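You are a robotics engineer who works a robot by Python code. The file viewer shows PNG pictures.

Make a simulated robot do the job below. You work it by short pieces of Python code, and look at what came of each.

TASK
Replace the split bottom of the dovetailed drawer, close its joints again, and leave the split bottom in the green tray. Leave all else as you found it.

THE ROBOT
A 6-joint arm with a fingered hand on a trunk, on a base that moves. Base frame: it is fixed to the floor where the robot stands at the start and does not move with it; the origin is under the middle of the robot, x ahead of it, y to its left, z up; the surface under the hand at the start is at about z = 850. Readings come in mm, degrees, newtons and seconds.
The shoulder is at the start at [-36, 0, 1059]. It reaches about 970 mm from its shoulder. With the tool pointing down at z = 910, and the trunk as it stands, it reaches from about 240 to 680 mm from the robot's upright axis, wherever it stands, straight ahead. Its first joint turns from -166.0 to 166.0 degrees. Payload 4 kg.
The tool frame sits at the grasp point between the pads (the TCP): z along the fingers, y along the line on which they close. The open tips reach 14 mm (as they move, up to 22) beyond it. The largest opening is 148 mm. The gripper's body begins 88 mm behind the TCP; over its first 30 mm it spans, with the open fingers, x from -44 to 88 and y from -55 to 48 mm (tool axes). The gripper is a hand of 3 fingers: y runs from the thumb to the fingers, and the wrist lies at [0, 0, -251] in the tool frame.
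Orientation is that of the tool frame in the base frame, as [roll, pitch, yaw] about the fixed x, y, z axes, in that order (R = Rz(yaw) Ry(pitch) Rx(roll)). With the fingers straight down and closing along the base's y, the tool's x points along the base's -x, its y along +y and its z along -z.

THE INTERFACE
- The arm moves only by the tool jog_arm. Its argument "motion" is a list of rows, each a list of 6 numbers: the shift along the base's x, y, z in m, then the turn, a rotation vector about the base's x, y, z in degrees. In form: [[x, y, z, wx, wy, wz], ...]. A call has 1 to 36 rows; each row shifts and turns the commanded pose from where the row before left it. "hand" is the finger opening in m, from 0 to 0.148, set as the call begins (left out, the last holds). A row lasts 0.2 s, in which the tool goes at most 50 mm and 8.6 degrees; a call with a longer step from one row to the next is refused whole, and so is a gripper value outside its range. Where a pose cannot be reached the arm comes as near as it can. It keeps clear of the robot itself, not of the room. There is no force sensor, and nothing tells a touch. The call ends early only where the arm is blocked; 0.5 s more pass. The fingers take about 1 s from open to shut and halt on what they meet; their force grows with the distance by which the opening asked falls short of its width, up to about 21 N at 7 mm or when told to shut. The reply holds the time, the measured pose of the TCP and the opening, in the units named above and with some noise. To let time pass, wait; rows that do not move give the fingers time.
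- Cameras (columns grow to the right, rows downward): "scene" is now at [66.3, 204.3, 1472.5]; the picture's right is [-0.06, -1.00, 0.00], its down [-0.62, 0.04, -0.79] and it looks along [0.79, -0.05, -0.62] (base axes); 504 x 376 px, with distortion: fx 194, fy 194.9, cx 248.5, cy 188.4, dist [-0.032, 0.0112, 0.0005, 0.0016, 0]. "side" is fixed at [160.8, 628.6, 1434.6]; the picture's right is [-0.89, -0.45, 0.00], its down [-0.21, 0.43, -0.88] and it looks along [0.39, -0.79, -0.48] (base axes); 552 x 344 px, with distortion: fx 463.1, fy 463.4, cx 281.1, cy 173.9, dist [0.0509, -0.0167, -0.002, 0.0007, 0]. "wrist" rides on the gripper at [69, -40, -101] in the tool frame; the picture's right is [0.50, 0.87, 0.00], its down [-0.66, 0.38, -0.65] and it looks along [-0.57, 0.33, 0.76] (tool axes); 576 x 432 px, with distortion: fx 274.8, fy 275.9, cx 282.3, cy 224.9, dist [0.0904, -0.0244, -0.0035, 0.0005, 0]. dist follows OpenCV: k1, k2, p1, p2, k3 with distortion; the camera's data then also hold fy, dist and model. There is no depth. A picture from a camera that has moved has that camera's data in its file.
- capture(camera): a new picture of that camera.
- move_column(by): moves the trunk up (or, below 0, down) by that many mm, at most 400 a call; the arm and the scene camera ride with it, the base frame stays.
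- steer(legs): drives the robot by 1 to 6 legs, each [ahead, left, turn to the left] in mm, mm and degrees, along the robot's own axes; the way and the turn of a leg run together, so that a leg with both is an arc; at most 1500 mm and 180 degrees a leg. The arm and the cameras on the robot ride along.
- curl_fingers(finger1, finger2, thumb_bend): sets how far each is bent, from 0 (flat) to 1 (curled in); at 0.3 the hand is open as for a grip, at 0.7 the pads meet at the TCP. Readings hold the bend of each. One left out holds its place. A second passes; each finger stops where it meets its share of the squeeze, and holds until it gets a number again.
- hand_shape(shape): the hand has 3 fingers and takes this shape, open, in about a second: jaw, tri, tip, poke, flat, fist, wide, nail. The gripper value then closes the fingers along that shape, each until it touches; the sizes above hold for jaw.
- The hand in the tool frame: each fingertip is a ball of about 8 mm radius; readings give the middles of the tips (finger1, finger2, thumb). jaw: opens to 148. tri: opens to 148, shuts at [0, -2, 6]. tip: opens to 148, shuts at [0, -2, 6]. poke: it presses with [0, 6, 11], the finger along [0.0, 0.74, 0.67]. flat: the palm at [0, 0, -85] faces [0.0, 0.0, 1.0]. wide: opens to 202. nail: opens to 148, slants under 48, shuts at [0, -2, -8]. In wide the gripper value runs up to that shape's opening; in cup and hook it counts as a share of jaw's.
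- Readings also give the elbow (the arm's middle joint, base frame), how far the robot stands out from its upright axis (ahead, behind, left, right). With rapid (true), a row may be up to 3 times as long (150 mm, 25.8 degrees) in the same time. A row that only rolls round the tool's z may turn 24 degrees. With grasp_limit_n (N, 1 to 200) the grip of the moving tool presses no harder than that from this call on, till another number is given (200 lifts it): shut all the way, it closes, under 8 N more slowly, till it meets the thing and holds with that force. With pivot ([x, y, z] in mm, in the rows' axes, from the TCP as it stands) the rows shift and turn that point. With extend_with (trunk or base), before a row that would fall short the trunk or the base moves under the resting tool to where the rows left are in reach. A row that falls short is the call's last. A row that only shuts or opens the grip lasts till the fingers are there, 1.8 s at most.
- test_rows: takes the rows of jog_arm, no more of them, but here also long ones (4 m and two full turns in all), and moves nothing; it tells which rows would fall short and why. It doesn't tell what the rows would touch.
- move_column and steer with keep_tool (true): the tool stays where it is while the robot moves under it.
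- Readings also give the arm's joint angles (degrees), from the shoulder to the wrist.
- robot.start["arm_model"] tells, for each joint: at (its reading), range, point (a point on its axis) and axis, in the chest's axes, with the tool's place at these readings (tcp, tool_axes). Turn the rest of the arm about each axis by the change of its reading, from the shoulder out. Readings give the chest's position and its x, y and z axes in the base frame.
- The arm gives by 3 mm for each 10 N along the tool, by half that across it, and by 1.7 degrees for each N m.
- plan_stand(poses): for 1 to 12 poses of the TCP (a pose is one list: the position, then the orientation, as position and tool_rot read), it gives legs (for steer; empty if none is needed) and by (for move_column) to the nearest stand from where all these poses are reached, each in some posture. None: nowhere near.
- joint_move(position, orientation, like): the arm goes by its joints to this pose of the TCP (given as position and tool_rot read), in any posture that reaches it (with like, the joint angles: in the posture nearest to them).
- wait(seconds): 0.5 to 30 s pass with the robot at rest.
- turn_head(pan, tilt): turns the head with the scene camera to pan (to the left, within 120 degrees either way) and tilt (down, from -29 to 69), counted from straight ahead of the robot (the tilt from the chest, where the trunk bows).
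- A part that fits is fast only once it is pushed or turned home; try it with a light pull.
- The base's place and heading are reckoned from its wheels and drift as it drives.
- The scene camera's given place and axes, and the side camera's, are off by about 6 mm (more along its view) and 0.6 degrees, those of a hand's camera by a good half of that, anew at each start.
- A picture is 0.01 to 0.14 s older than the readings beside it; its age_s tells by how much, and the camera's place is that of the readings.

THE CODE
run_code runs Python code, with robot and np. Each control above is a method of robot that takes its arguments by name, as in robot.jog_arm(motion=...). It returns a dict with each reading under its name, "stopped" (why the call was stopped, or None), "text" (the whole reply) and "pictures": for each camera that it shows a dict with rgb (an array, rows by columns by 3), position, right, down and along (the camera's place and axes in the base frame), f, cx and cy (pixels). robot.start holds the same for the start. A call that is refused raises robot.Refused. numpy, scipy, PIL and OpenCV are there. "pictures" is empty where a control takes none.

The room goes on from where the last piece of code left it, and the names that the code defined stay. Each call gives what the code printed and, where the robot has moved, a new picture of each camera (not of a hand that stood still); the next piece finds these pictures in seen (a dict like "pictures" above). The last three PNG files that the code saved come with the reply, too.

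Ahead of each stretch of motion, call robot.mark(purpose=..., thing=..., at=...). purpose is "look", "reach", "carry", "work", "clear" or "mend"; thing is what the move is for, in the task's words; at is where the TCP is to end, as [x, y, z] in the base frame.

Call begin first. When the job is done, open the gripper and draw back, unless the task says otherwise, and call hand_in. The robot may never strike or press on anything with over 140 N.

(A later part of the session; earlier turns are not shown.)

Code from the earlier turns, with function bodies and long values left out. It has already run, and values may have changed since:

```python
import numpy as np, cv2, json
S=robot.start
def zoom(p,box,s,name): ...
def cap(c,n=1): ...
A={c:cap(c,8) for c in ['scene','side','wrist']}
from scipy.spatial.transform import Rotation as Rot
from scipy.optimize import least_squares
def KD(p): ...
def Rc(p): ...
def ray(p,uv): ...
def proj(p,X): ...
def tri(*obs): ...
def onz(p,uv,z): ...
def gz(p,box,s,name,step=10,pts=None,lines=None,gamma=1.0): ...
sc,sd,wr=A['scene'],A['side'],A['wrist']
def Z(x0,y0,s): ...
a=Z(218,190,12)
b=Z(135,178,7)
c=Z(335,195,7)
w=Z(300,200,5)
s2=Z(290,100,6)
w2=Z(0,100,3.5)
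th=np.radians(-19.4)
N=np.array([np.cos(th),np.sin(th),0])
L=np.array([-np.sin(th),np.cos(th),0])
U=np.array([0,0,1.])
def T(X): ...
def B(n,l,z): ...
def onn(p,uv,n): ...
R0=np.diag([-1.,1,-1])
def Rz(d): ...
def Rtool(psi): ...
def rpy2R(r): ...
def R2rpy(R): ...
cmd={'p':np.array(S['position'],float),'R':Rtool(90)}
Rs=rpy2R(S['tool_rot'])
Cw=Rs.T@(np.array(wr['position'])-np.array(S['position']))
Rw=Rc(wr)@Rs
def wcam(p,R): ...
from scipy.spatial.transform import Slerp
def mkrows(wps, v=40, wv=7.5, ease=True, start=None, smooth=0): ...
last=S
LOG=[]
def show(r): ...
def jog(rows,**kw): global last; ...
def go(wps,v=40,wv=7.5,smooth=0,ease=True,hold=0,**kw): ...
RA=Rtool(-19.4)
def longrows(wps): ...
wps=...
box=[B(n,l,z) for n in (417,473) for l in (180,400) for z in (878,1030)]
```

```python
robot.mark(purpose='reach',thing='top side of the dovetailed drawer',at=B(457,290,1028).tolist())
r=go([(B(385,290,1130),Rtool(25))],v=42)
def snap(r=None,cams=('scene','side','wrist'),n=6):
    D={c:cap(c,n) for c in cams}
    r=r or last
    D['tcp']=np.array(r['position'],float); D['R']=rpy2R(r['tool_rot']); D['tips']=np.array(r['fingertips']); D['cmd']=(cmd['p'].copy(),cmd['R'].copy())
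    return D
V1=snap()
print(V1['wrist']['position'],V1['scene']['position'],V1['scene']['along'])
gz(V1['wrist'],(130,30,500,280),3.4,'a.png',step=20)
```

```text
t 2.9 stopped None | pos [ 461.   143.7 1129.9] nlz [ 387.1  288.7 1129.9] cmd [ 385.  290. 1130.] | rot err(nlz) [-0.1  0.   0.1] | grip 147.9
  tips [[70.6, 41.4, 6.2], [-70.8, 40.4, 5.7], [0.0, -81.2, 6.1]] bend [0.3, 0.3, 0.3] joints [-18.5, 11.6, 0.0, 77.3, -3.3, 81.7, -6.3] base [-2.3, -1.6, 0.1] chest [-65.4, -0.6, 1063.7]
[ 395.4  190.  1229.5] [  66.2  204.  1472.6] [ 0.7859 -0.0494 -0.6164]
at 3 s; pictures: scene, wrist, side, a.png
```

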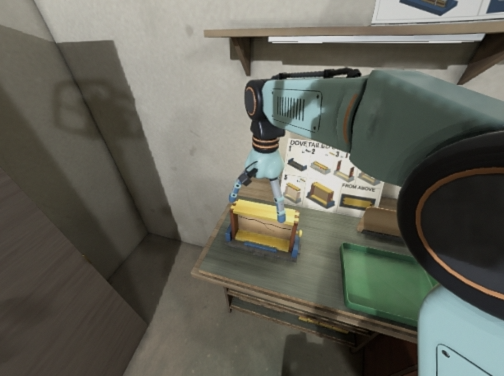

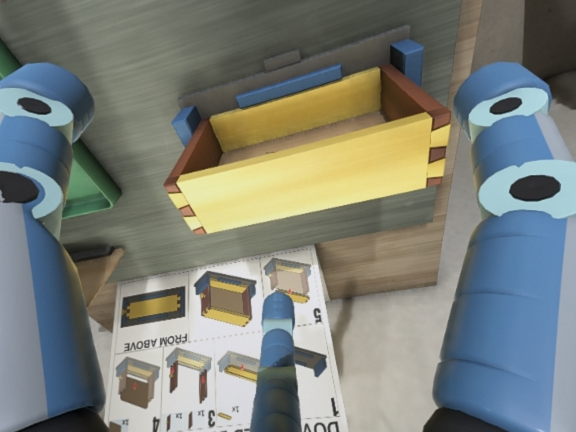

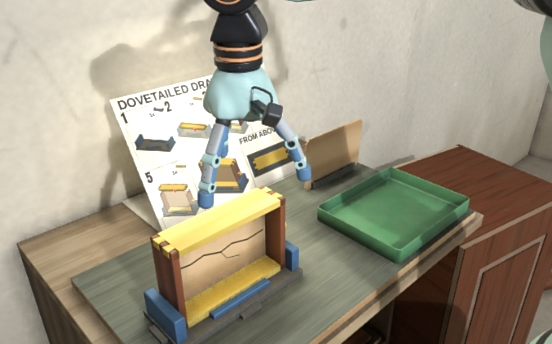

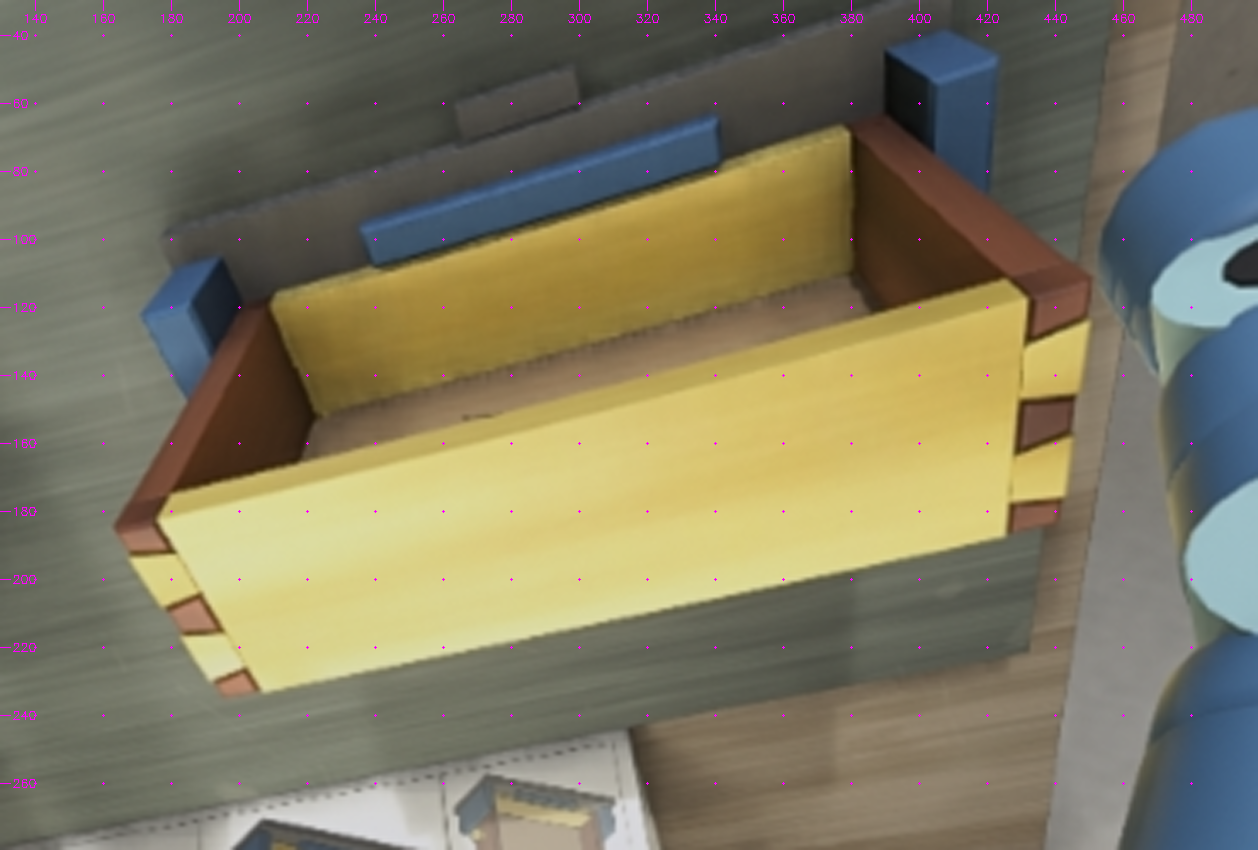

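```python
gz(V1['wrist'],(370,30,460,195),7,'a.png',step=10)
gz(V1['wrist'],(155,90,250,240),7,'b.png',step=10)
gz(V1['side'],(185,60,325,220),7,'c.png',step=10)
```

```text
at 3 s; pictures: a.png, b.png, c.png
```

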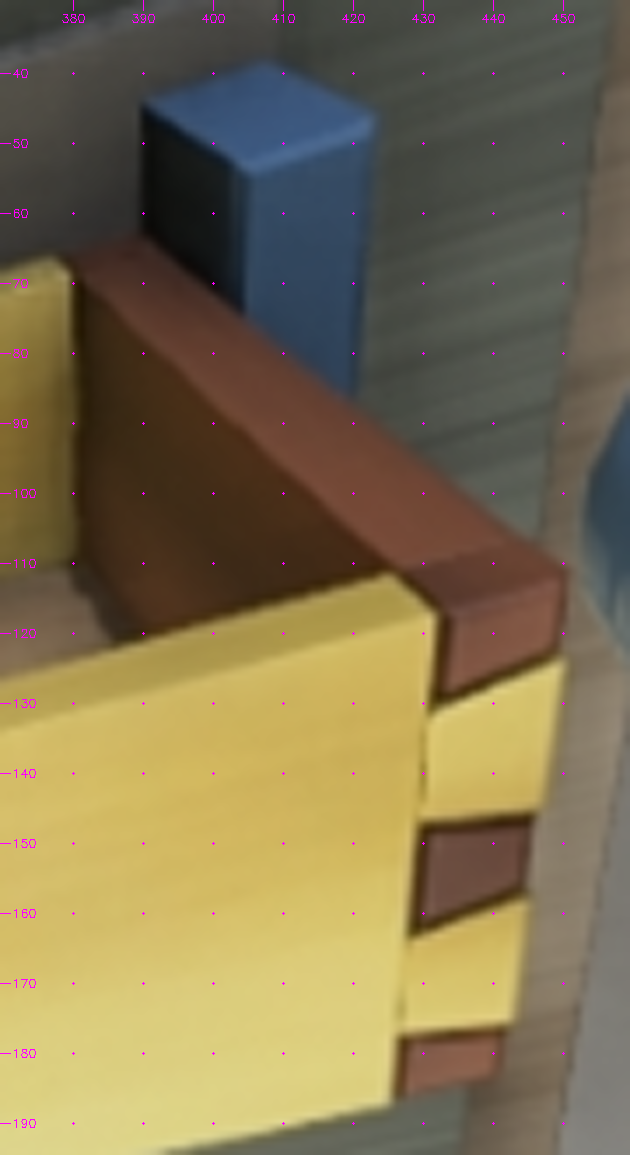

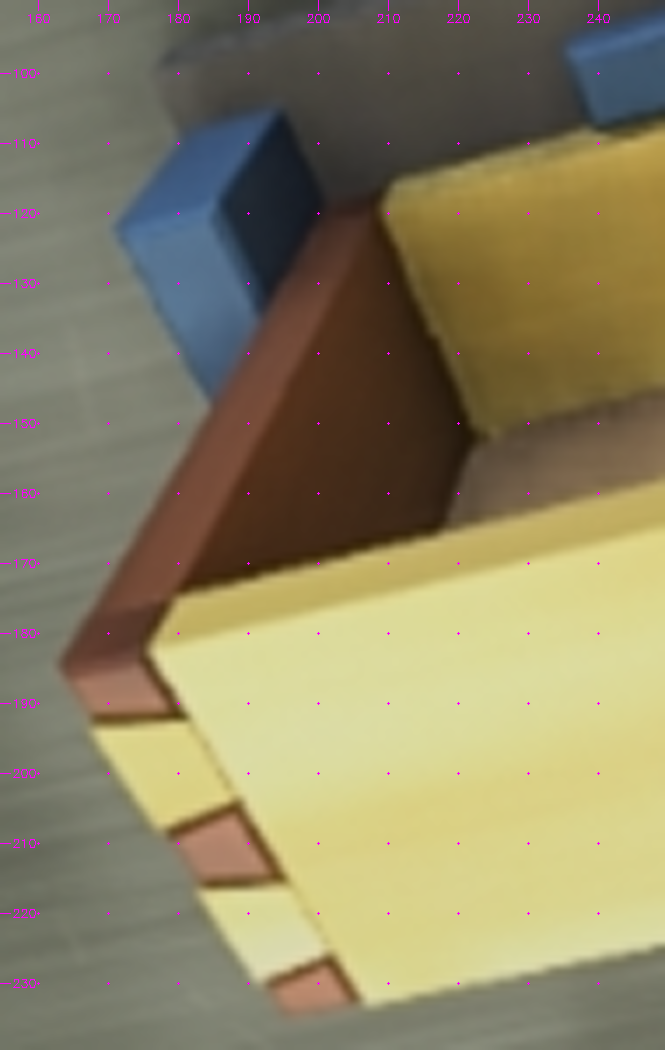

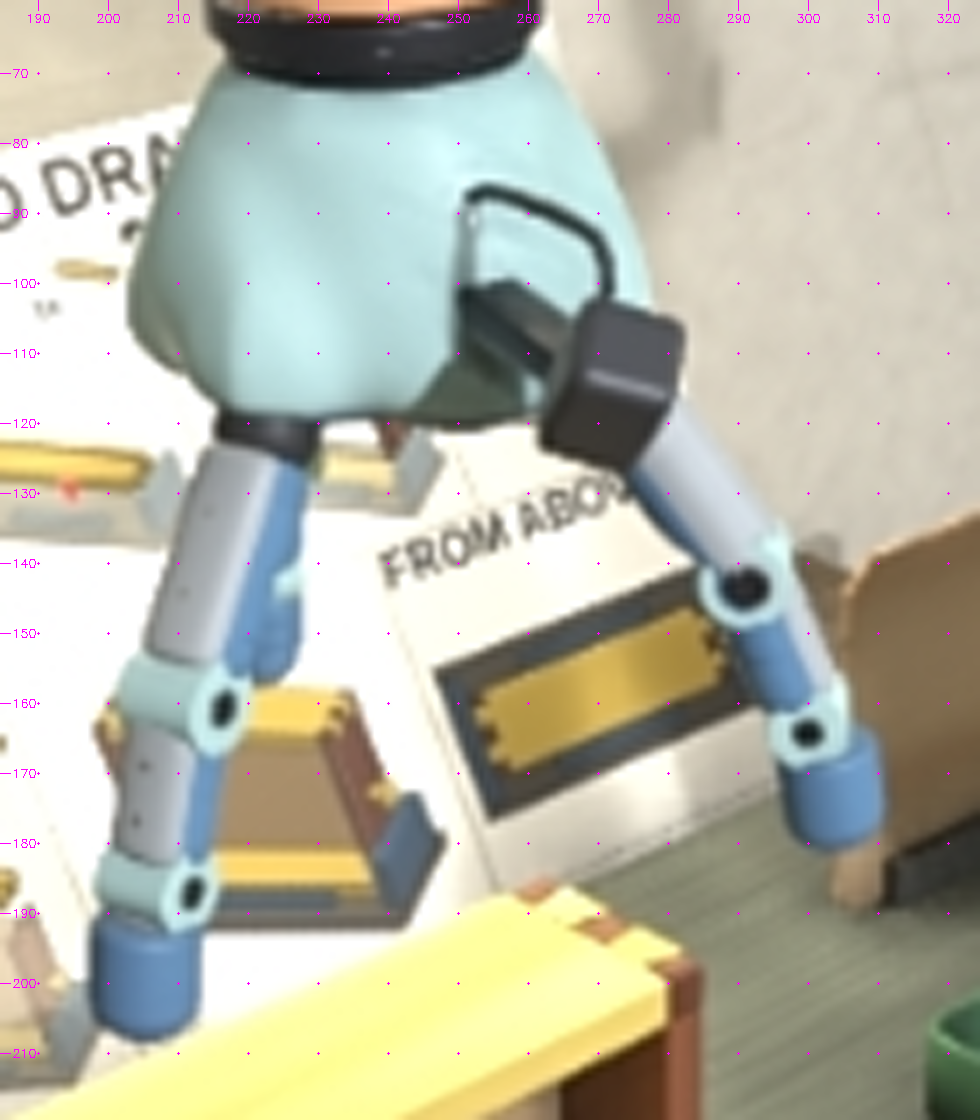

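```python
za=Z(370,30,7); zb=Z(155,90,7); zc=Z(185,60,7)
V0=dict(A); V0['tcp']=np.array(S['position'],float); V0['R']=Rs; V0['tips']=np.array(S['fingertips'])
def corr(p,e):
    # e: 3 shift (camera axes, mm), 3 rot (camera axes, deg)
    M=Rc(p); q=dict(p); M2=Rot.from_rotvec(e[3:],degrees=True).as_matrix().T@M
    q.update(position=np.array(p['position'])+M.T@e[:3],right=M2[0],down=M2[1],along=M2[2]); return q
names=['n0','l0','zt','yaw','a','w','t','H','r1','r2','o1','o2','g','t2']
x0=np.array([445,290,1030,0,98,28,11,150,20,5,22,3,18,11.])
def dpts(d):
    a,w,t,H=d['a'],d['w'],d['t'],d['H'];P={}
    for s,k in ((1,'L'),(-1,'R')):
        P['SN'+k]=(-w,s*a,0);P['SF'+k]=(w,s*a,0);P['SNl'+k]=(-w,s*a,-t);P['LNb'+k]=(-w,s*a,-H);P['LNt'+k]=(-w,s*a,-H+t);P['IC'+k]=(d['g'],s*a,-H+t)
        for sg,kk in((-1,'-'),(1,'+')):
            for q in('r1','r2'):P[kk+q+k]=(sg*d[q],s*a,0)
            for q in('o1','o2'):P[kk+q+k]=(sg*d[q],s*(a+d['t2']),0)
        P['MP'+k]=(0,s*(a+d['t2']/2),0)
    return P
NLZ=np.array([N,L,U]).T
def d2b(d,X): return (np.atleast_2d(X)@Rz(d['yaw']).T+[d['n0'],d['l0'],d['zt']])@NLZ.T
obs=[]
for k,uv in {'SNL':(437,612),'SNlL':(395,573),'-r1L':(429,712),'-o1L':(565,657),'-r2L':(418,822),'-o2L':(539,810),'+r2L':(408,940),'+o2L':(528,897),'+r1L':(398,1037),'+o1L':(513,1022),'SFL':(392,1104),'LNbL':(55,256),'LNtL':(72,272),'ICL':(78,568)}.items(): obs.append((V1,'wrist',k,za(*uv),.4))
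for k,uv in {'SNR':(146,649),'SNlR':(174,599),'-r1R':(190,720),'-o1R':(90,727),'-r2R':(242,797),'-o2R':(162,833),'+r2R':(290,884),'+o2R':(197,889),'+r1R':(334,953),'+o1R':(260,987),'SFR':(364,1007),'LNbR':(392,183),'LNtR':(380,203),'ICR':(478,440)}.items(): obs.append((V1,'wrist',k,zb(*uv),.4))
for k,uv in {'SNL':(306,512),'SNR':(1018,160),'SFL':(158,388),'SFR':(866,70),'MPL':(203,462),'MPR':(950,102),'LNbL':(373,1050),'LNbR':(1018,642),'LNtR':(1018,612),'ICR':(915,537),'SNlL':(313,557),'SNlR':(1018,203)}.items(): obs.append((V0,'side',k,b(*uv),.5))
for k,uv in {'SNL':(182,238),'SNR':(915,385),'SFL':(245,108),'SFR':(930,240),'MPL':(193,172),'MPR':(945,315),'LNbL':(205,597),'LNbR':(840,745),'ICL':(247,480),'ICR':(855,603)}.items(): obs.append((V0,'scene',k,a(*uv),.6))
for k,uv in {'SFR':(492,835),'MPR':(567,805),'+o1R':(462,820),'+o2R':(530,803),'-o2R':(570,793),'-o1R':(643,773)}.items():
    if k!='SFR': obs.append((V0,'wrist',k,w(*uv),.8))
# fingertip balls (view, cam, finger, uv)
tobs=[(V1,'side',0,zc(146,990),.7),(V1,'side',2,zc(835,803),.7),(V0,'side',0,s2(867,247),.7),(V0,'side',1,s2(410,170),.7),(V0,'side',2,s2(721,80),.7),(V0,'scene',0,c(658,520),1.),(V0,'scene',1,c(360,175),1.)]
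free=[[(V0,'scene',c(57,338)),(V0,'side',s2(170,642)),(V0,'wrist',(286,220)),(V1,'wrist',(122,194))],
[(V0,'scene',c(95,752)),(V0,'side',s2(657,897)),(V0,'wrist',(448,119))],
[(V0,'scene',c(905,965)),(V0,'side',s2(1076,593))],
[(V0,'side',s2(601,403)),(V0,'wrist',(69,18))],
[(V0,'scene',c(195,247)),(V0,'side',s2(130,497)),(V0,'wrist',w2(652,393))],
[(V0,'scene',a(958,722)),(V0,'side',b(1145,490)),(V0,'wrist',w(540,318)),(V1,'wrist',zb(115,228))],
[(V0,'side',b(275,1015)),(V1,'wrist',za(378,120)),(V0,'scene',a(90,520))]]
CI={'wrist':0,'side':1,'scene':2}
def unpack(x):
    d=dict(zip(names,x[:len(names)])); E=x[len(names):len(names)+18].reshape(3,6); F=x[len(names)+18:].reshape(-1,3); return d,E,F
def res(x):
    d,E,F=unpack(x);P=dpts(d);r=[]
    for V,cn,k,uv,s in obs: r+=list((proj(corr(V[cn],E[CI[cn]]),d2b(d,P[k]))[0]-uv)/s)
    for V,cn,k,uv,s in tobs: r+=list((proj(corr(V[cn],E[CI[cn]]),V['tcp']+V['R']@V['tips'][k])[0]-uv)/s)
    for f,X in zip(free,F):
        for V,cn,uv in f: r+=list((proj(corr(V[cn],E[CI[cn]]),X)[0]-uv)/1.0)
    r+=list(E[0]/[2,2,3,.25,.25,.25])+list(E[1]/[4,4,7,.4,.4,.4])+list(E[2]/[4,4,7,.4,.4,.4])
    return np.array(r)
F0=np.array([tri(*[(V[cn],uv) for V,cn,uv in f])[0] for f in free])
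sol=least_squares(res,np.r_[x0,np.zeros(18),F0.ravel()],loss='soft_l1')
d,E,F=unpack(sol.x); sig=np.sqrt(np.diag(np.linalg.inv(sol.jac.T@sol.jac)))
print({k:(round(v,2),round(s,2)) for (k,v),s in zip(d.items(),sig)}); print(E.round(2)); print(T(F)); print(np.round(res(sol.x),1).tolist())
```

```text
{'n0': (np.float64(440.37), np.float64(1.05)), 'l0': (np.float64(292.58), np.float64(0.97)), 'zt': (np.float64(1029.41), np.float64(1.12)), 'yaw': (np.float64(-0.71), np.float64(0.14)), 'a': (np.float64(97.55), np.float64(0.29)), 'w': (np.float64(28.91), np.float64(0.18)), 't': (np.float64(11.19), np.float64(0.39)), 'H': (np.float64(148.53), np.float64(0.83)), 'r1': (np.float64(19.06), np.float64(0.21)), 'r2': (np.float64(6.96), np.float64(0.2)), 'o1': (np.float64(21.11), np.float64(0.21)), 'o2': (np.float64(4.81), np.float64(0.21)), 'g': (np.float64(13.62), np.float64(0.55)), 't2': (np.float64(11.75), np.float64(0.16))}
[[ 3.06  0.6   8.77  0.13  0.05  0.1 ]
 [ 0.39 -1.32 -2.1  -0.24  0.11  0.12]
 [-2.28  4.44  0.99  0.17  0.01  0.6 ]]
[[ 485.6   19.1  890. ]
 [ 280.7   17.2  902.5]
 [ 276.8 -243.7  902. ]
 [ 480.2 -251.5  897.9]
 [ 582.1  -74.4  883.4]
 [ 394.1  165.9  922.8]
 [ 397.6  420.1  924.6]]
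[1.0, 0.6, 0.1, 0.1, 0.2, -0.1, -0.5, 0.0, 0.0, 0.3, 0.7, 0.4, -0.5, 0.1, 0.4, -1.0, -0.1, -1.0, -0.7, 0.7, -0.3, 0.6, -0.3, -0.4, 0.3, 0.3, -0.4, -1.3, 0.2, 0.2, -0.2, 0.1, -0.2, -0.4, 0.0, -0.6, -1.1, 0.6, -0.6, -0.5, 0.5, 0.1, 0.5, 0.2, -0.1, 0.2, -0.4, -1.9, 0.8, -0.1, 0.2, 0.0, -0.0, 1.6, 1.6, -0.1, 0.2, 0.6, -0.1, -1.1, -0.5, 0.4, -2.4, -1.1, 0.3, 0.1, 1.0, -0.1, 1.2, 0.1, 0.3, 0.8, 0.2, -0.3, -1.8, -0.7, -0.1, 0.4, -0.1, -2.0, -0.7, 1.0, -0.7, 1.1, 0.0, 0.1, 0.3, -0.4, -0.1, -0.1, -0.1, 0.3, 0.1, -0.5, 0.1, -0.3, 0.1, -1.9, 1.1, -0.0, -1.2, 0.2, 0.8, 0.2, 0.3, -0.2, 0.4, -0.5, -0.0, -0.5, 0.3, -1.0, -3.5, -0.1, -0.3, 1.2, 2.4, -0.1, 0.7, 0.5, -0.8, 0.2, 1.1, 0.6, -2.8, 0.3, -3.0, 4.7, 0.2, -0.3, -1.9, 7.0, 0.4, -1.0, -0.3, 0.3, 0.2, -0.2, -0.1, 0.4, -0.3, -0.2, 0.9, 0.4, -0.1, 0.2, 0.3, -0.7, -0.0, 0.1, 0.1, -0.1, 0.3, 0.4, 0.2, 0.5, -0.4, 0.8, -0.1, -0.1, 0.4, 0.2, 0.1, 0.2, -0.3, -0.1, 1.5, 0.3, 2.9, 0.5, 0.2, 0.4, 0.1, -0.3, -0.3, -0.6, 0.3, 0.3, -0.6, 1.1, 0.1, 0.4, 0.0, 1.5]
at 3 s; pictures: none, as the robot has not moved
```

```python
def tipov(V,cn,box,s,name,e=np.zeros(6),rad=8):
    p=corr(V[cn],e); lines=[]
    for t in V['tips']:
        C=V['tcp']+V['R']@t; v=C-p['position']; v/=np.linalg.norm(v); u1=np.cross(v,[0,.3,1]);u1/=np.linalg.norm(u1);u2=np.cross(v,u1)
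        an=np.linspace(0,2*np.pi,25); Q=[C+rad*(np.cos(x)*u1+np.sin(x)*u2) for x in an]
        lines+=[(Q[i],Q[i+1]) for i in range(24)]
    gz(p,box,s,name,step=0,lines=lines)
tipov(V1,'wrist',(0,40,576,400),2.2,'a.png')
tipov(V1,'side',(185,120,325,220),7,'b.png')
tipov(V0,'side',(340,80,460,160),8,'c.png')
```

```text
at 3 s; pictures: a.png, b.png, c.png
```

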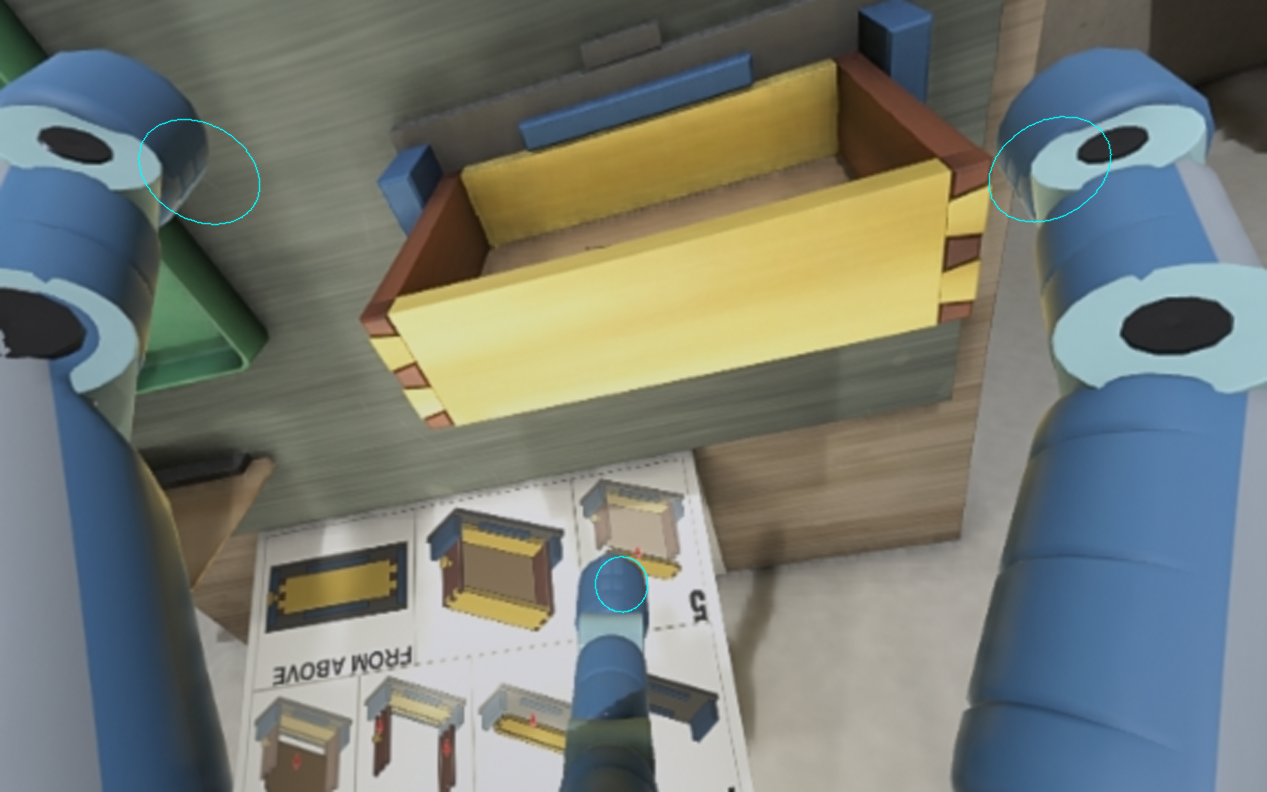

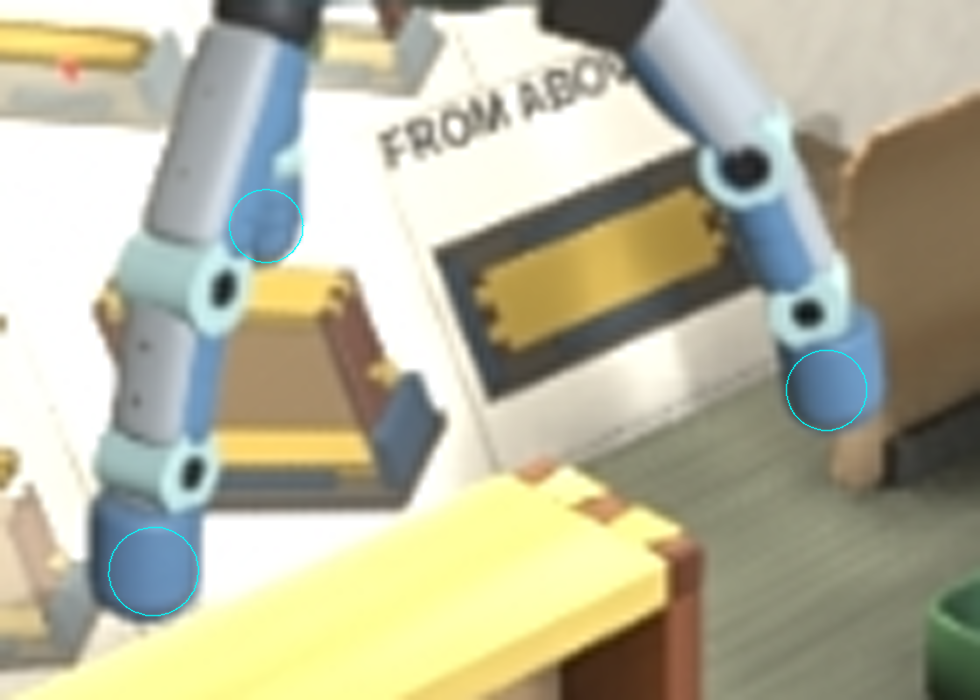

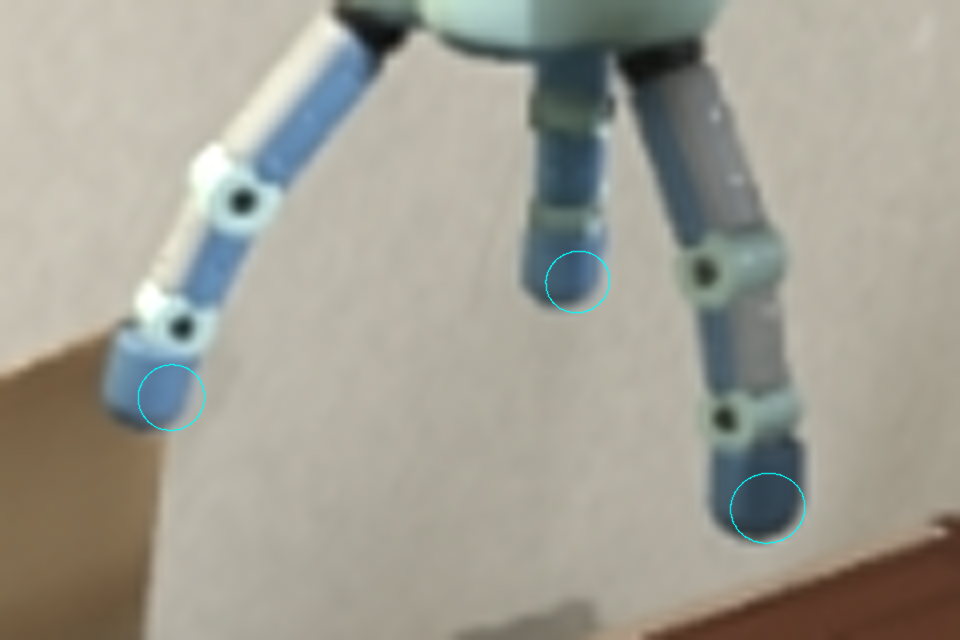

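```python
tipov(V1,'wrist',(0,40,576,400),2.2,'a.png',e=E[0])
tipov(V1,'side',(185,120,325,220),7,'b.png',e=E[1])
tipov(V0,'side',(340,80,460,160),8,'c.png',e=E[1])
```

```text
at 3 s; pictures: a.png, b.png, c.png
```

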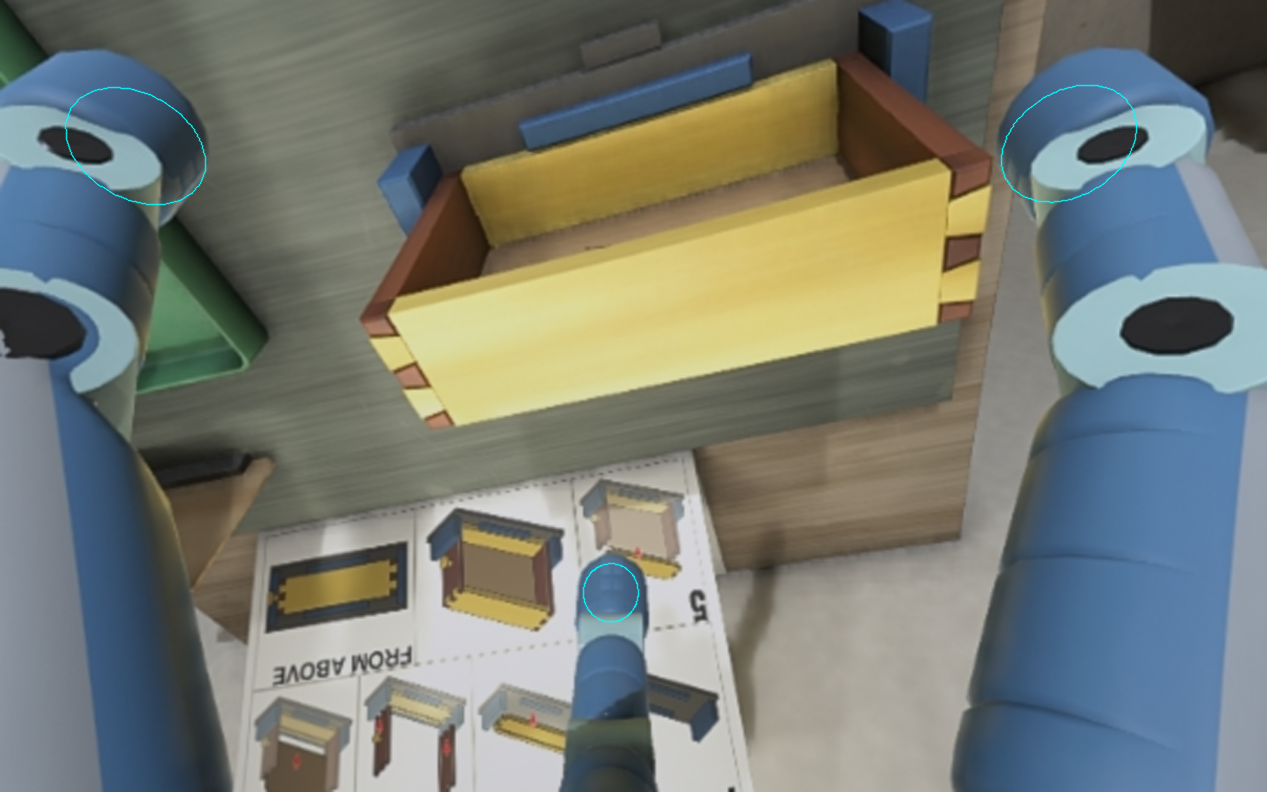

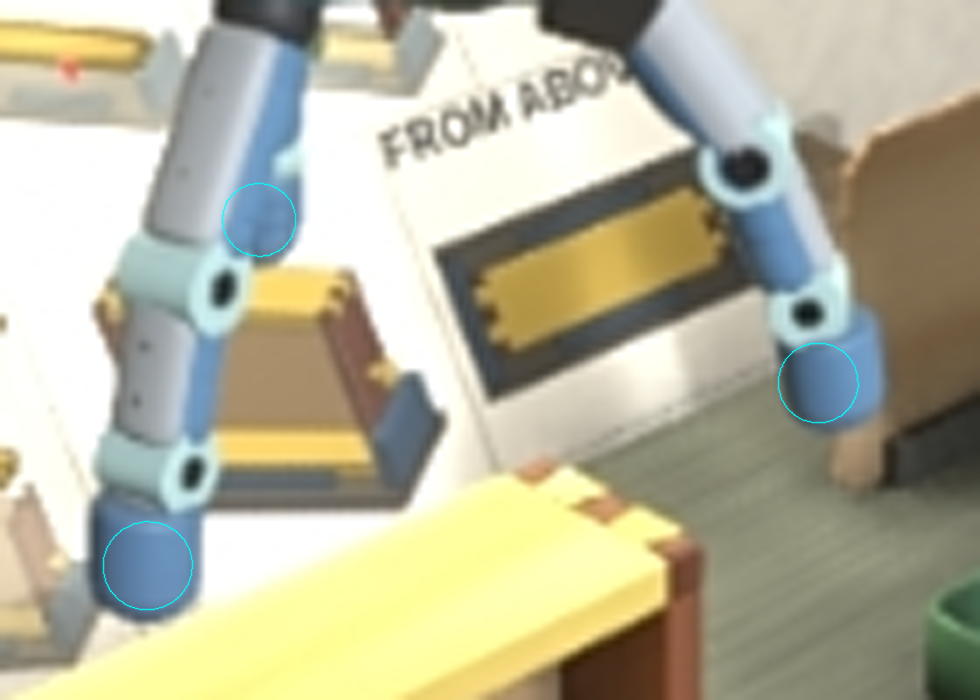

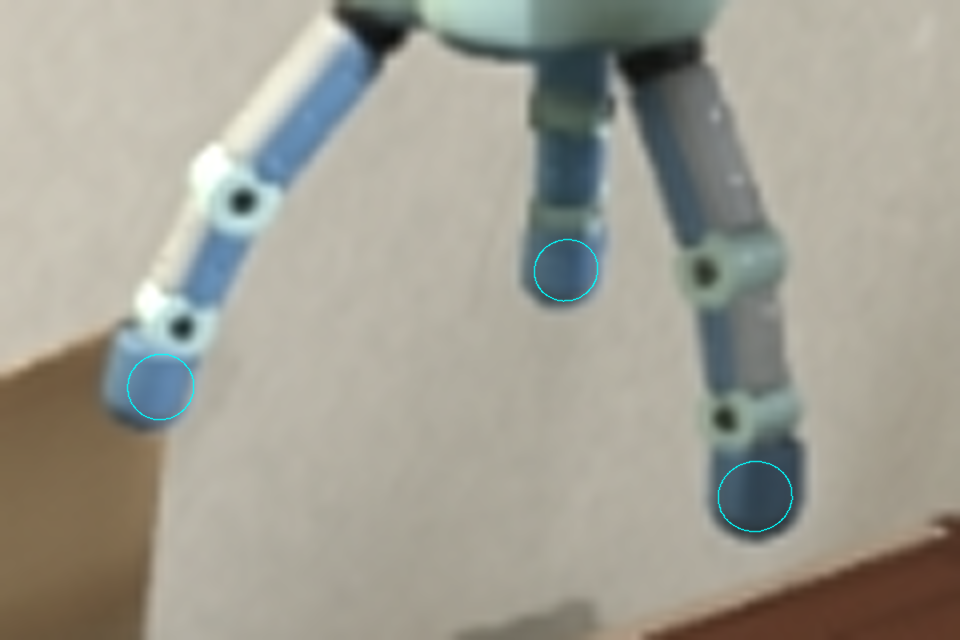

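```python
PSI=-20.1; RD=Rtool(PSI)
r=go([(B(452.7,292.6,1075),RD)],v=25,hand=0.116)
V2=snap()
def dlines(d,keys=None):
    P=dpts(d); Ls=[('SNL','SNR'),('SFL','SFR'),('SNlL','SNlR'),('LNbL','LNbR'),('LNtL','LNtR'),('ICL','ICR')]
    for k in 'LR':
        ch=['SN','-r1','-o1','-o2','-r2','+r2','+o2','+o1','+r1','SF']
        Ls+=[(ch[i]+k,ch[i+1]+k) for i in range(len(ch)-1)]
    return [(d2b(d,P[i])[0],d2b(d,P[j])[0]) for i,j in Ls]
gz(corr(V2['wrist'],E[0]),(100,0,576,340),2.6,'a.png',step=0,lines=dlines(d))
```

```text
t 4.9 stopped None | pos [ 525.5  125.9 1075.4] nlz [ 453.8  293.3 1075.4] cmd [ 452.7  292.6 1075. ] | rot err(nlz) [ 0.   0.3 -0.2] | grip 113.0
  tips [[56.4, 33.4, 5.6], [-56.4, 32.7, 6.1], [-0.9, -66.6, 5.7]] bend [0.39, 0.39, 0.39] joints [-13.9, 22.1, 0.0, 69.5, -2.3, 78.8, 34.4] base [-2.3, -1.6, 0.1] chest [-65.3, -0.4, 1063.7]
at 5 s; pictures: scene, wrist, side, a.png
```

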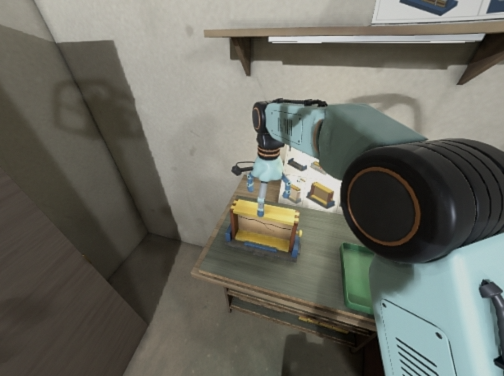

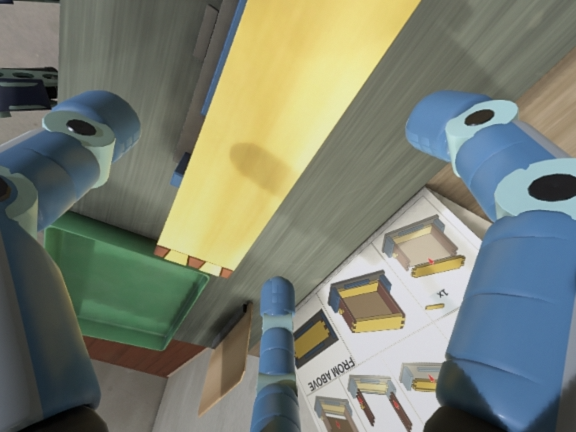

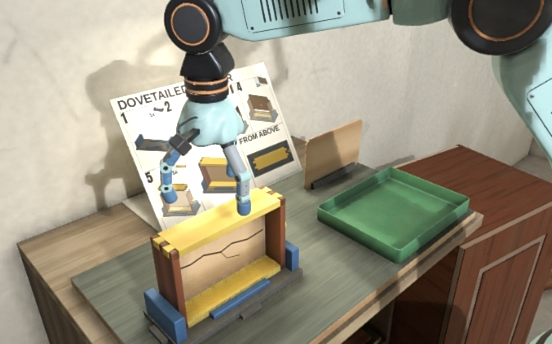

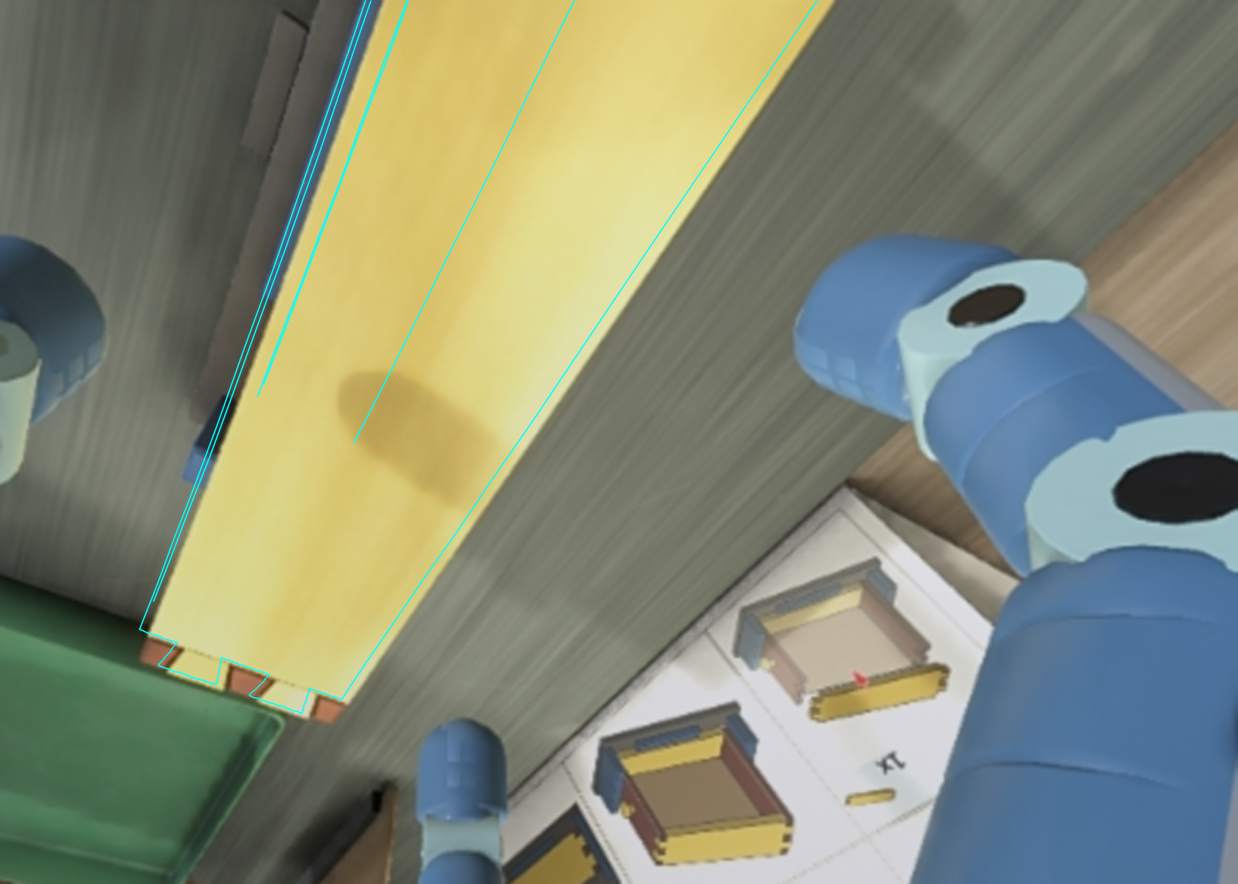

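```python
from scipy.ndimage import map_coordinates, gaussian_filter1d
def edgepts(p,Xa,Xb,n=14,t0=.05,t1=.95,rng=4,minc=8,sign=None,chan=None):
    im=p['rgb'].astype(float); out=[]
    for t in np.linspace(t0,t1,n):
        X=Xa+(Xb-Xa)*t
        if (X-p['position'])@p['along']<20: continue
        q=proj(p,[X,X+(Xb-Xa)*1e-3]); tg=q[1]-q[0]; tg/=np.linalg.norm(tg); nr=np.array([-tg[1],tg[0]]); q=q[0]
        if not(3<q[0]<im.shape[1]-4 and 3<q[1]<im.shape[0]-4): continue
        s=np.arange(-rng-1,rng+1.01,.1)
        pr=np.mean([[map_coordinates(im[...,ch],[q[1]+s*nr[1]+k*tg[1],q[0]+s*nr[0]+k*tg[0]],order=1,mode='nearest') for ch in range(3)] for k in(-1.5,-.5,.5,1.5)],0)
        G=gaussian_filter1d(pr,5,axis=1,order=1)*10
        g=np.linalg.norm(G,axis=0) if chan is None else np.array(chan)@G*(sign or 1)
        g[:10]=0;g[-10:]=0;i=int(g.argmax())
        if g[i]<minc or i<=10 or i>=len(s)-11: continue
        lo=max(i-8,0);hi=i+9; ww=np.clip(g[lo:hi]-.6*g[i],0,None)
        out.append(q+nr*(s[lo:hi]@ww/ww.sum()))
    return np.array(out)
def undist(p,uv):
    K,D=KD(p); n=cv2.undistortPointsIter(np.array(uv,float).reshape(-1,1,2),K,D,None,None,(3,50,1e-9))[:,0]
    return np.c_[n,np.ones(len(n))]
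def lres(p,un,Xa,Xb):
    M=Rc(p); l=np.cross(M@(Xa-p['position']),M@(Xb-p['position'])); return un@l/np.hypot(l[0],l[1])*p['f']
def pcorr(V,e):
    # wrist camera of view V with pose-reading error e (mm, deg; base axes, about the TCP)
    p=dict(V['wrist']); Q=Rot.from_rotvec(e[3:],degrees=True).as_matrix()
    p.update(position=V['tcp']+e[:3]+Q@(np.array(p['position'])-V['tcp']),right=Q@p['right'],down=Q@p['down'],along=Q@p['along']); return p
eobs=[]
def adde(V,cn,k1,k2,**kw):
    p=corr(V[cn],E[CI[cn]]);P=dpts(d);pts=edgepts(p,d2b(d,P[k1])[0],d2b(d,P[k2])[0],**kw)
    if len(pts): eobs.append((V,cn,k1,k2,undist(p,pts),pts))
    print(cn,k1,k2,len(pts),lres(p,undist(p,pts),d2b(d,P[k1])[0],d2b(d,P[k2])[0]).round(1) if len(pts) else '')
adde(V2,'wrist','SFL','SFR',rng=7,n=20); adde(V2,'wrist','SNL','SNR',rng=7,n=20)
for k in(('SFL','SFR'),('SNL','SNR'),('SNlL','SNlR')): adde(V1,'wrist',*k,rng=2)
for k in(('SNL','SNR'),('SNlL','SNlR')): adde(V0,'side',*k,rng=2)
gz(V2['wrist'],(145,230,245,290),11,'a.png')
```

```text
wrist SFL SFR 19 [-5.2 -5.  -4.8 -4.7 -4.6 -4.5 -4.3 -4.2 -4.2 -4.  -4.  -3.9 -3.8 -3.5
 -3.6 -3.6 -3.5 -3.5 -3.4]
wrist SNL SNR 15 [-5.8 -5.7 -5.3 -5.2 -5.1 -5.  -4.7 -4.6 -4.3 -4.3 -4.3 -4.2 -4.1 -3.9
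 -3.8]
wrist SFL SFR 14 [0.2 0.2 0.1 0.1 0.2 0.2 0.2 0.1 0.1 0.2 0.2 0.1 0.1 0.1]
wrist SNL SNR 14 [ 0.3  0.2  0.3  0.2  0.  -0.1 -0.  -0.1 -0.1 -0.1 -0.  -0.1 -0.1 -0.1]
wrist SNlL SNlR 14 [0.2 0.3 0.2 0.2 0.2 0.2 0.3 0.2 0.3 0.3 0.3 0.3 0.3 0.3]
side SNL SNR 14 [-0.  -0.  -0.  -0.1 -0.1 -0.1 -0.1 -0.   0.   0.   0.   0.   0.1  0.1]
side SNlL SNlR 14 [-0.1 -0.1 -0.1  0.1  0.5  0.1  0.4 -0.1 -0.5 -0.3 -0.1  0.2  0.2  0.2]
at 5 s; pictures: a.png
```

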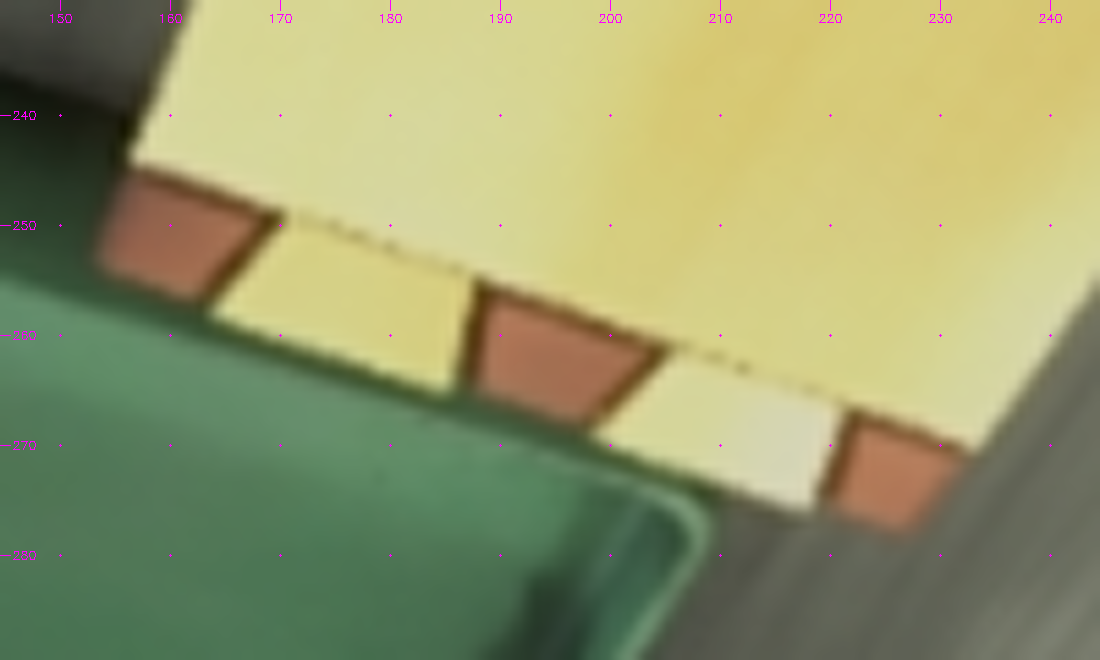

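```python
zz=Z(145,230,11)
for k,uv in {'SNR':(127,163),'-r1R':(286,211),'-o1R':(205,317),'-r2R':(476,277),'-o2R':(450,398),'+r2R':(674,342),'+o2R':(588,436),'+r1R':(844,403),'+o1R':(814,514),'SFR':(979,452)}.items(): obs.append((V2,'wrist',k,zz(*uv),.4))
free[0]=[(V0,'scene',c(57,338)),(V0,'side',s2(170,642)),(V0,'wrist',(286,220)),(V2,'wrist',zz(700,510))]
tobs=[(V,cn,k,uv,1.5) for V,cn,k,uv,s in tobs]
VS=[V0,V1,V2]
def unpack(x):
    i=len(names); d=dict(zip(names,x[:i])); E=x[i:i+18].reshape(3,6); PE=x[i+18:i+18+6*len(VS)].reshape(-1,6); F=x[i+18+6*len(VS):].reshape(-1,3); return d,E,PE,F
def vi(V): return [id(v) for v in VS].index(id(V))
def res(x):
    d,E,PE,F=unpack(x);P=dpts(d);r=[];cache={}
    def cam(V,cn):
        k=(id(V),cn)
        if k not in cache: cache[k]=corr(pcorr(V,PE[vi(V)]) if cn=='wrist' else V[cn],E[CI[cn]])
        return cache[k]
    for V,cn,k,uv,s in obs: r+=list((proj(cam(V,cn),d2b(d,P[k]))[0]-uv)/s)
    for V,cn,k1,k2,un,_ in eobs: r+=list(lres(cam(V,cn),un,d2b(d,P[k1])[0],d2b(d,P[k2])[0])/.6)
    for V,cn,k,uv,s in tobs: r+=list((proj(cam(V,cn),V['tcp']+PE[vi(V)][:3]+V['R']@V['tips'][k])[0]-uv)/s)
    for f,X in zip(free,F):
        for V,cn,uv in f: r+=list((proj(cam(V,cn),X)[0]-uv)/1.0)
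    r+=list(E[0]/[2.5,2.5,6,.25,.25,.25])+list(E[1]/[4,4,9,.4,.4,.4])+list(E[2]/[4,4,9,.4,.4,.4])+list((PE/[.8,.8,.8,.2,.2,.2]).ravel())
    # finger2's tip lies in the middle plane of the wrist picture
    for V,u in((V1,278.3),(V2,277.7)):
        r.append((proj(corr(V['wrist'],E[0]),V['tcp']+V['R']@(np.array([-.866,.5,0])*np.hypot(*V['tips'][1][:2])+[0,0,6]))[0][0]-u)/.5)
    return np.array(r)
sol=least_squares(res,np.r_[list(d.values()),E.ravel(),np.zeros(6*len(VS)),F.ravel()],loss='soft_l1')
d,E,PE,F=unpack(sol.x); sig=np.sqrt(np.diag(np.linalg.inv(sol.jac.T@sol.jac)))
print({k:(round(float(v),2),round(float(s),2)) for (k,v),s in zip(d.items(),sig)}); print(E.round(2)); print(PE.round(2)); print(T(F)); print(np.round(res(sol.x),1).tolist())
```

```text
{'n0': (441.38, 1.16), 'l0': (290.86, 1.04), 'zt': (1028.6, 1.58), 'yaw': (-0.72, 0.2), 'a': (97.45, 0.49), 'w': (28.85, 0.17), 't': (11.39, 0.24), 'H': (148.33, 0.96), 'r1': (19.04, 0.18), 'r2': (6.86, 0.15), 'o1': (21.13, 0.19), 'o2': (4.78, 0.15), 'g': (13.57, 0.54), 't2': (11.79, 0.16)}
[[ 1.6   0.8  10.42  0.17  0.07  0.06]
 [ 0.76 -0.27  0.29 -0.13  0.1   0.05]
 [-1.33  4.67  2.38  0.16  0.07  0.45]]
[[ 0.24 -0.12  0.22 -0.09 -0.    0.09]
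 [ 0.3  -0.27  0.18  0.01 -0.06 -0.04]
 [-0.51  0.37 -0.32  0.13 -0.05 -0.13]]
[[ 483.3   12.2  899.7]
 [ 282.7   15.6  902.4]
 [ 278.6 -245.6  902.2]
 [ 481.4 -251.   899.6]
 [ 582.5  -75.   884.5]
 [ 395.2  164.3  922.2]
 [ 398.7  418.3  923.8]]
[0.9, 0.5, -0.3, -0.3, 0.1, -0.3, -0.3, -0.4, -0.0, 0.4, 0.9, 0.2, -0.5, -0.4, 0.6, -1.3, -0.2, -1.2, -0.6, 0.6, -0.4, 0.3, -0.5, -0.4, 0.3, 0.3, -0.4, -1.3, 0.3, 0.2, 0.1, -0.2, -0.1, -0.4, -0.2, -0.7, -1.0, 0.8, -0.7, -0.5, 0.4, -0.2, 0.4, 0.2, -0.1, 0.1, -0.5, -1.8, 0.8, -0.2, 0.0, 0.0, -0.3, 1.8, 1.3, -0.0, 0.2, 0.3, -0.1, -0.9, -0.4, 0.1, -2.3, -0.8, 0.3, -0.2, 1.2, 0.1, 0.9, -0.1, 0.1, 1.1, 0.1, -0.2, -1.8, -0.6, -0.2, 0.3, -0.1, -1.5, -0.6, 0.9, -0.6, 1.3, 0.1, 0.1, 0.4, -0.2, -0.0, -0.2, -0.0, 0.5, 0.0, -0.6, -0.0, -0.2, 0.1, -2.0, 1.0, 0.0, -1.2, 0.2, 0.6, 0.2, 0.3, -0.2, 0.4, -0.5, 0.1, -0.5, 0.5, -0.5, 0.3, 0.8, 0.1, -1.1, -0.3, 0.3, 0.3, -1.3, 0.3, 1.2, -0.0, 0.3, 0.3, 0.7, -0.7, -0.7, -0.5, -0.1, 0.1, 0.0, 0.1, 0.0, 0.0, -0.1, 0.1, -0.0, -0.1, -0.0, -0.0, 0.0, -0.0, 0.3, 0.1, -0.0, 0.1, -0.1, -0.1, 0.0, -0.1, 0.1, -0.1, -0.1, -0.2, -0.0, -0.2, 0.2, -0.0, -0.1, -0.3, -0.2, -0.0, 0.0, 0.1, 0.2, 0.0, 0.0, 0.1, 0.2, 0.1, 0.0, 0.1, 0.3, 0.2, 0.1, 0.0, 0.2, 0.5, 0.4, 0.4, 0.3, 0.0, -0.1, -0.0, -0.2, -0.2, -0.1, -0.1, -0.1, -0.1, -0.1, 0.1, 0.2, 0.1, 0.1, 0.1, 0.1, 0.3, 0.1, 0.2, 0.2, 0.3, 0.3, 0.3, 0.3, 0.2, 0.2, 0.1, 0.0, -0.1, -0.1, -0.2, -0.1, -0.0, -0.0, -0.0, -0.0, 0.1, 0.0, -0.1, -0.1, -0.2, 0.2, 0.7, 0.1, 0.5, -0.3, -1.0, -0.7, -0.4, 0.0, -0.0, 0.1, -0.3, -0.6, -1.8, -0.1, -0.0, 0.7, 1.1, 0.1, 0.4, 0.4, -0.8, 0.4, 0.5, 0.5, -0.3, -0.2, 0.1, 0.6, -0.6, 0.4, -0.6, -0.1, 0.3, -1.2, -0.6, 0.2, 0.2, -0.4, -0.1, 0.5, -0.3, -0.3, 0.5, 0.3, -0.1, 0.1, 0.1, -0.7, -0.0, 0.1, 0.1, -0.1, 0.2, 0.4, 0.1, 0.6, -0.3, 0.7, -0.2, -0.1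, 0.2, 0.1, 0.0, 0.1, -0.3, -0.2, 0.6, 0.3, 1.7, 0.7, 0.3, 0.2, 0.2, -0.1, 0.0, -0.3, 0.3, 0.1, -0.3, 1.2, 0.3, 0.4, 0.2, 1.1, 0.3, -0.1, 0.3, -0.4, -0.0, 0.5, 0.4, -0.3, 0.2, 0.1, -0.3, -0.2, -0.6, 0.5, -0.4, 0.7, -0.3, -0.7, 3.3, -1.2]
at 5 s; pictures: none, as the robot has not moved
```

```python
r=go([(B(452.7,291,1028.8),RD)],v=18)
V3a=snap(cams=('wrist',),n=3)
r=jog([[0.]*6],hand=0.0)
V3=snap()
gz(corr(V3['side'],E[1]),(135,150,310,290),6,'a.png',step=0)
```

```text
t 6.2 stopped None | pos [ 524.7  124.5 1029.3] nlz [ 453.6  291.7 1029.3] cmd [ 452.7  291.  1028.8] | rot err(nlz) [ 0.   0.3 -0.1] | grip 113.0
  tips [[56.4, 33.4, 5.6], [-56.4, 32.7, 6.1], [-0.9, -66.6, 5.7]] bend [0.39, 0.39, 0.39] joints [-13.6, 23.2, 0.0, 75.2, -2.4, 72.1, 34.3] base [-2.3, -1.6, 0.1] chest [-65.3, -0.4, 1063.7]
t 8.3 stopped None | pos [ 524.5  124.2 1029.5] nlz [ 453.5  291.4 1029.5] cmd [ 452.7  291.  1028.8] | rot err(nlz) [0.  0.2 0. ] | grip 70.8
  tips [[30.9, 20.8, 4.8], [-30.7, 21.2, 4.9], [0.0, -48.8, 5.7]] bend [0.55, 0.54, 0.48] joints [-13.6, 23.1, 0.0, 75.3, -2.4, 72.0, 34.2] base [-2.3, -1.6, 0.1] chest [-65.3, -0.4, 1063.7]
at 8 s; pictures: scene, wrist, side, a.png
```

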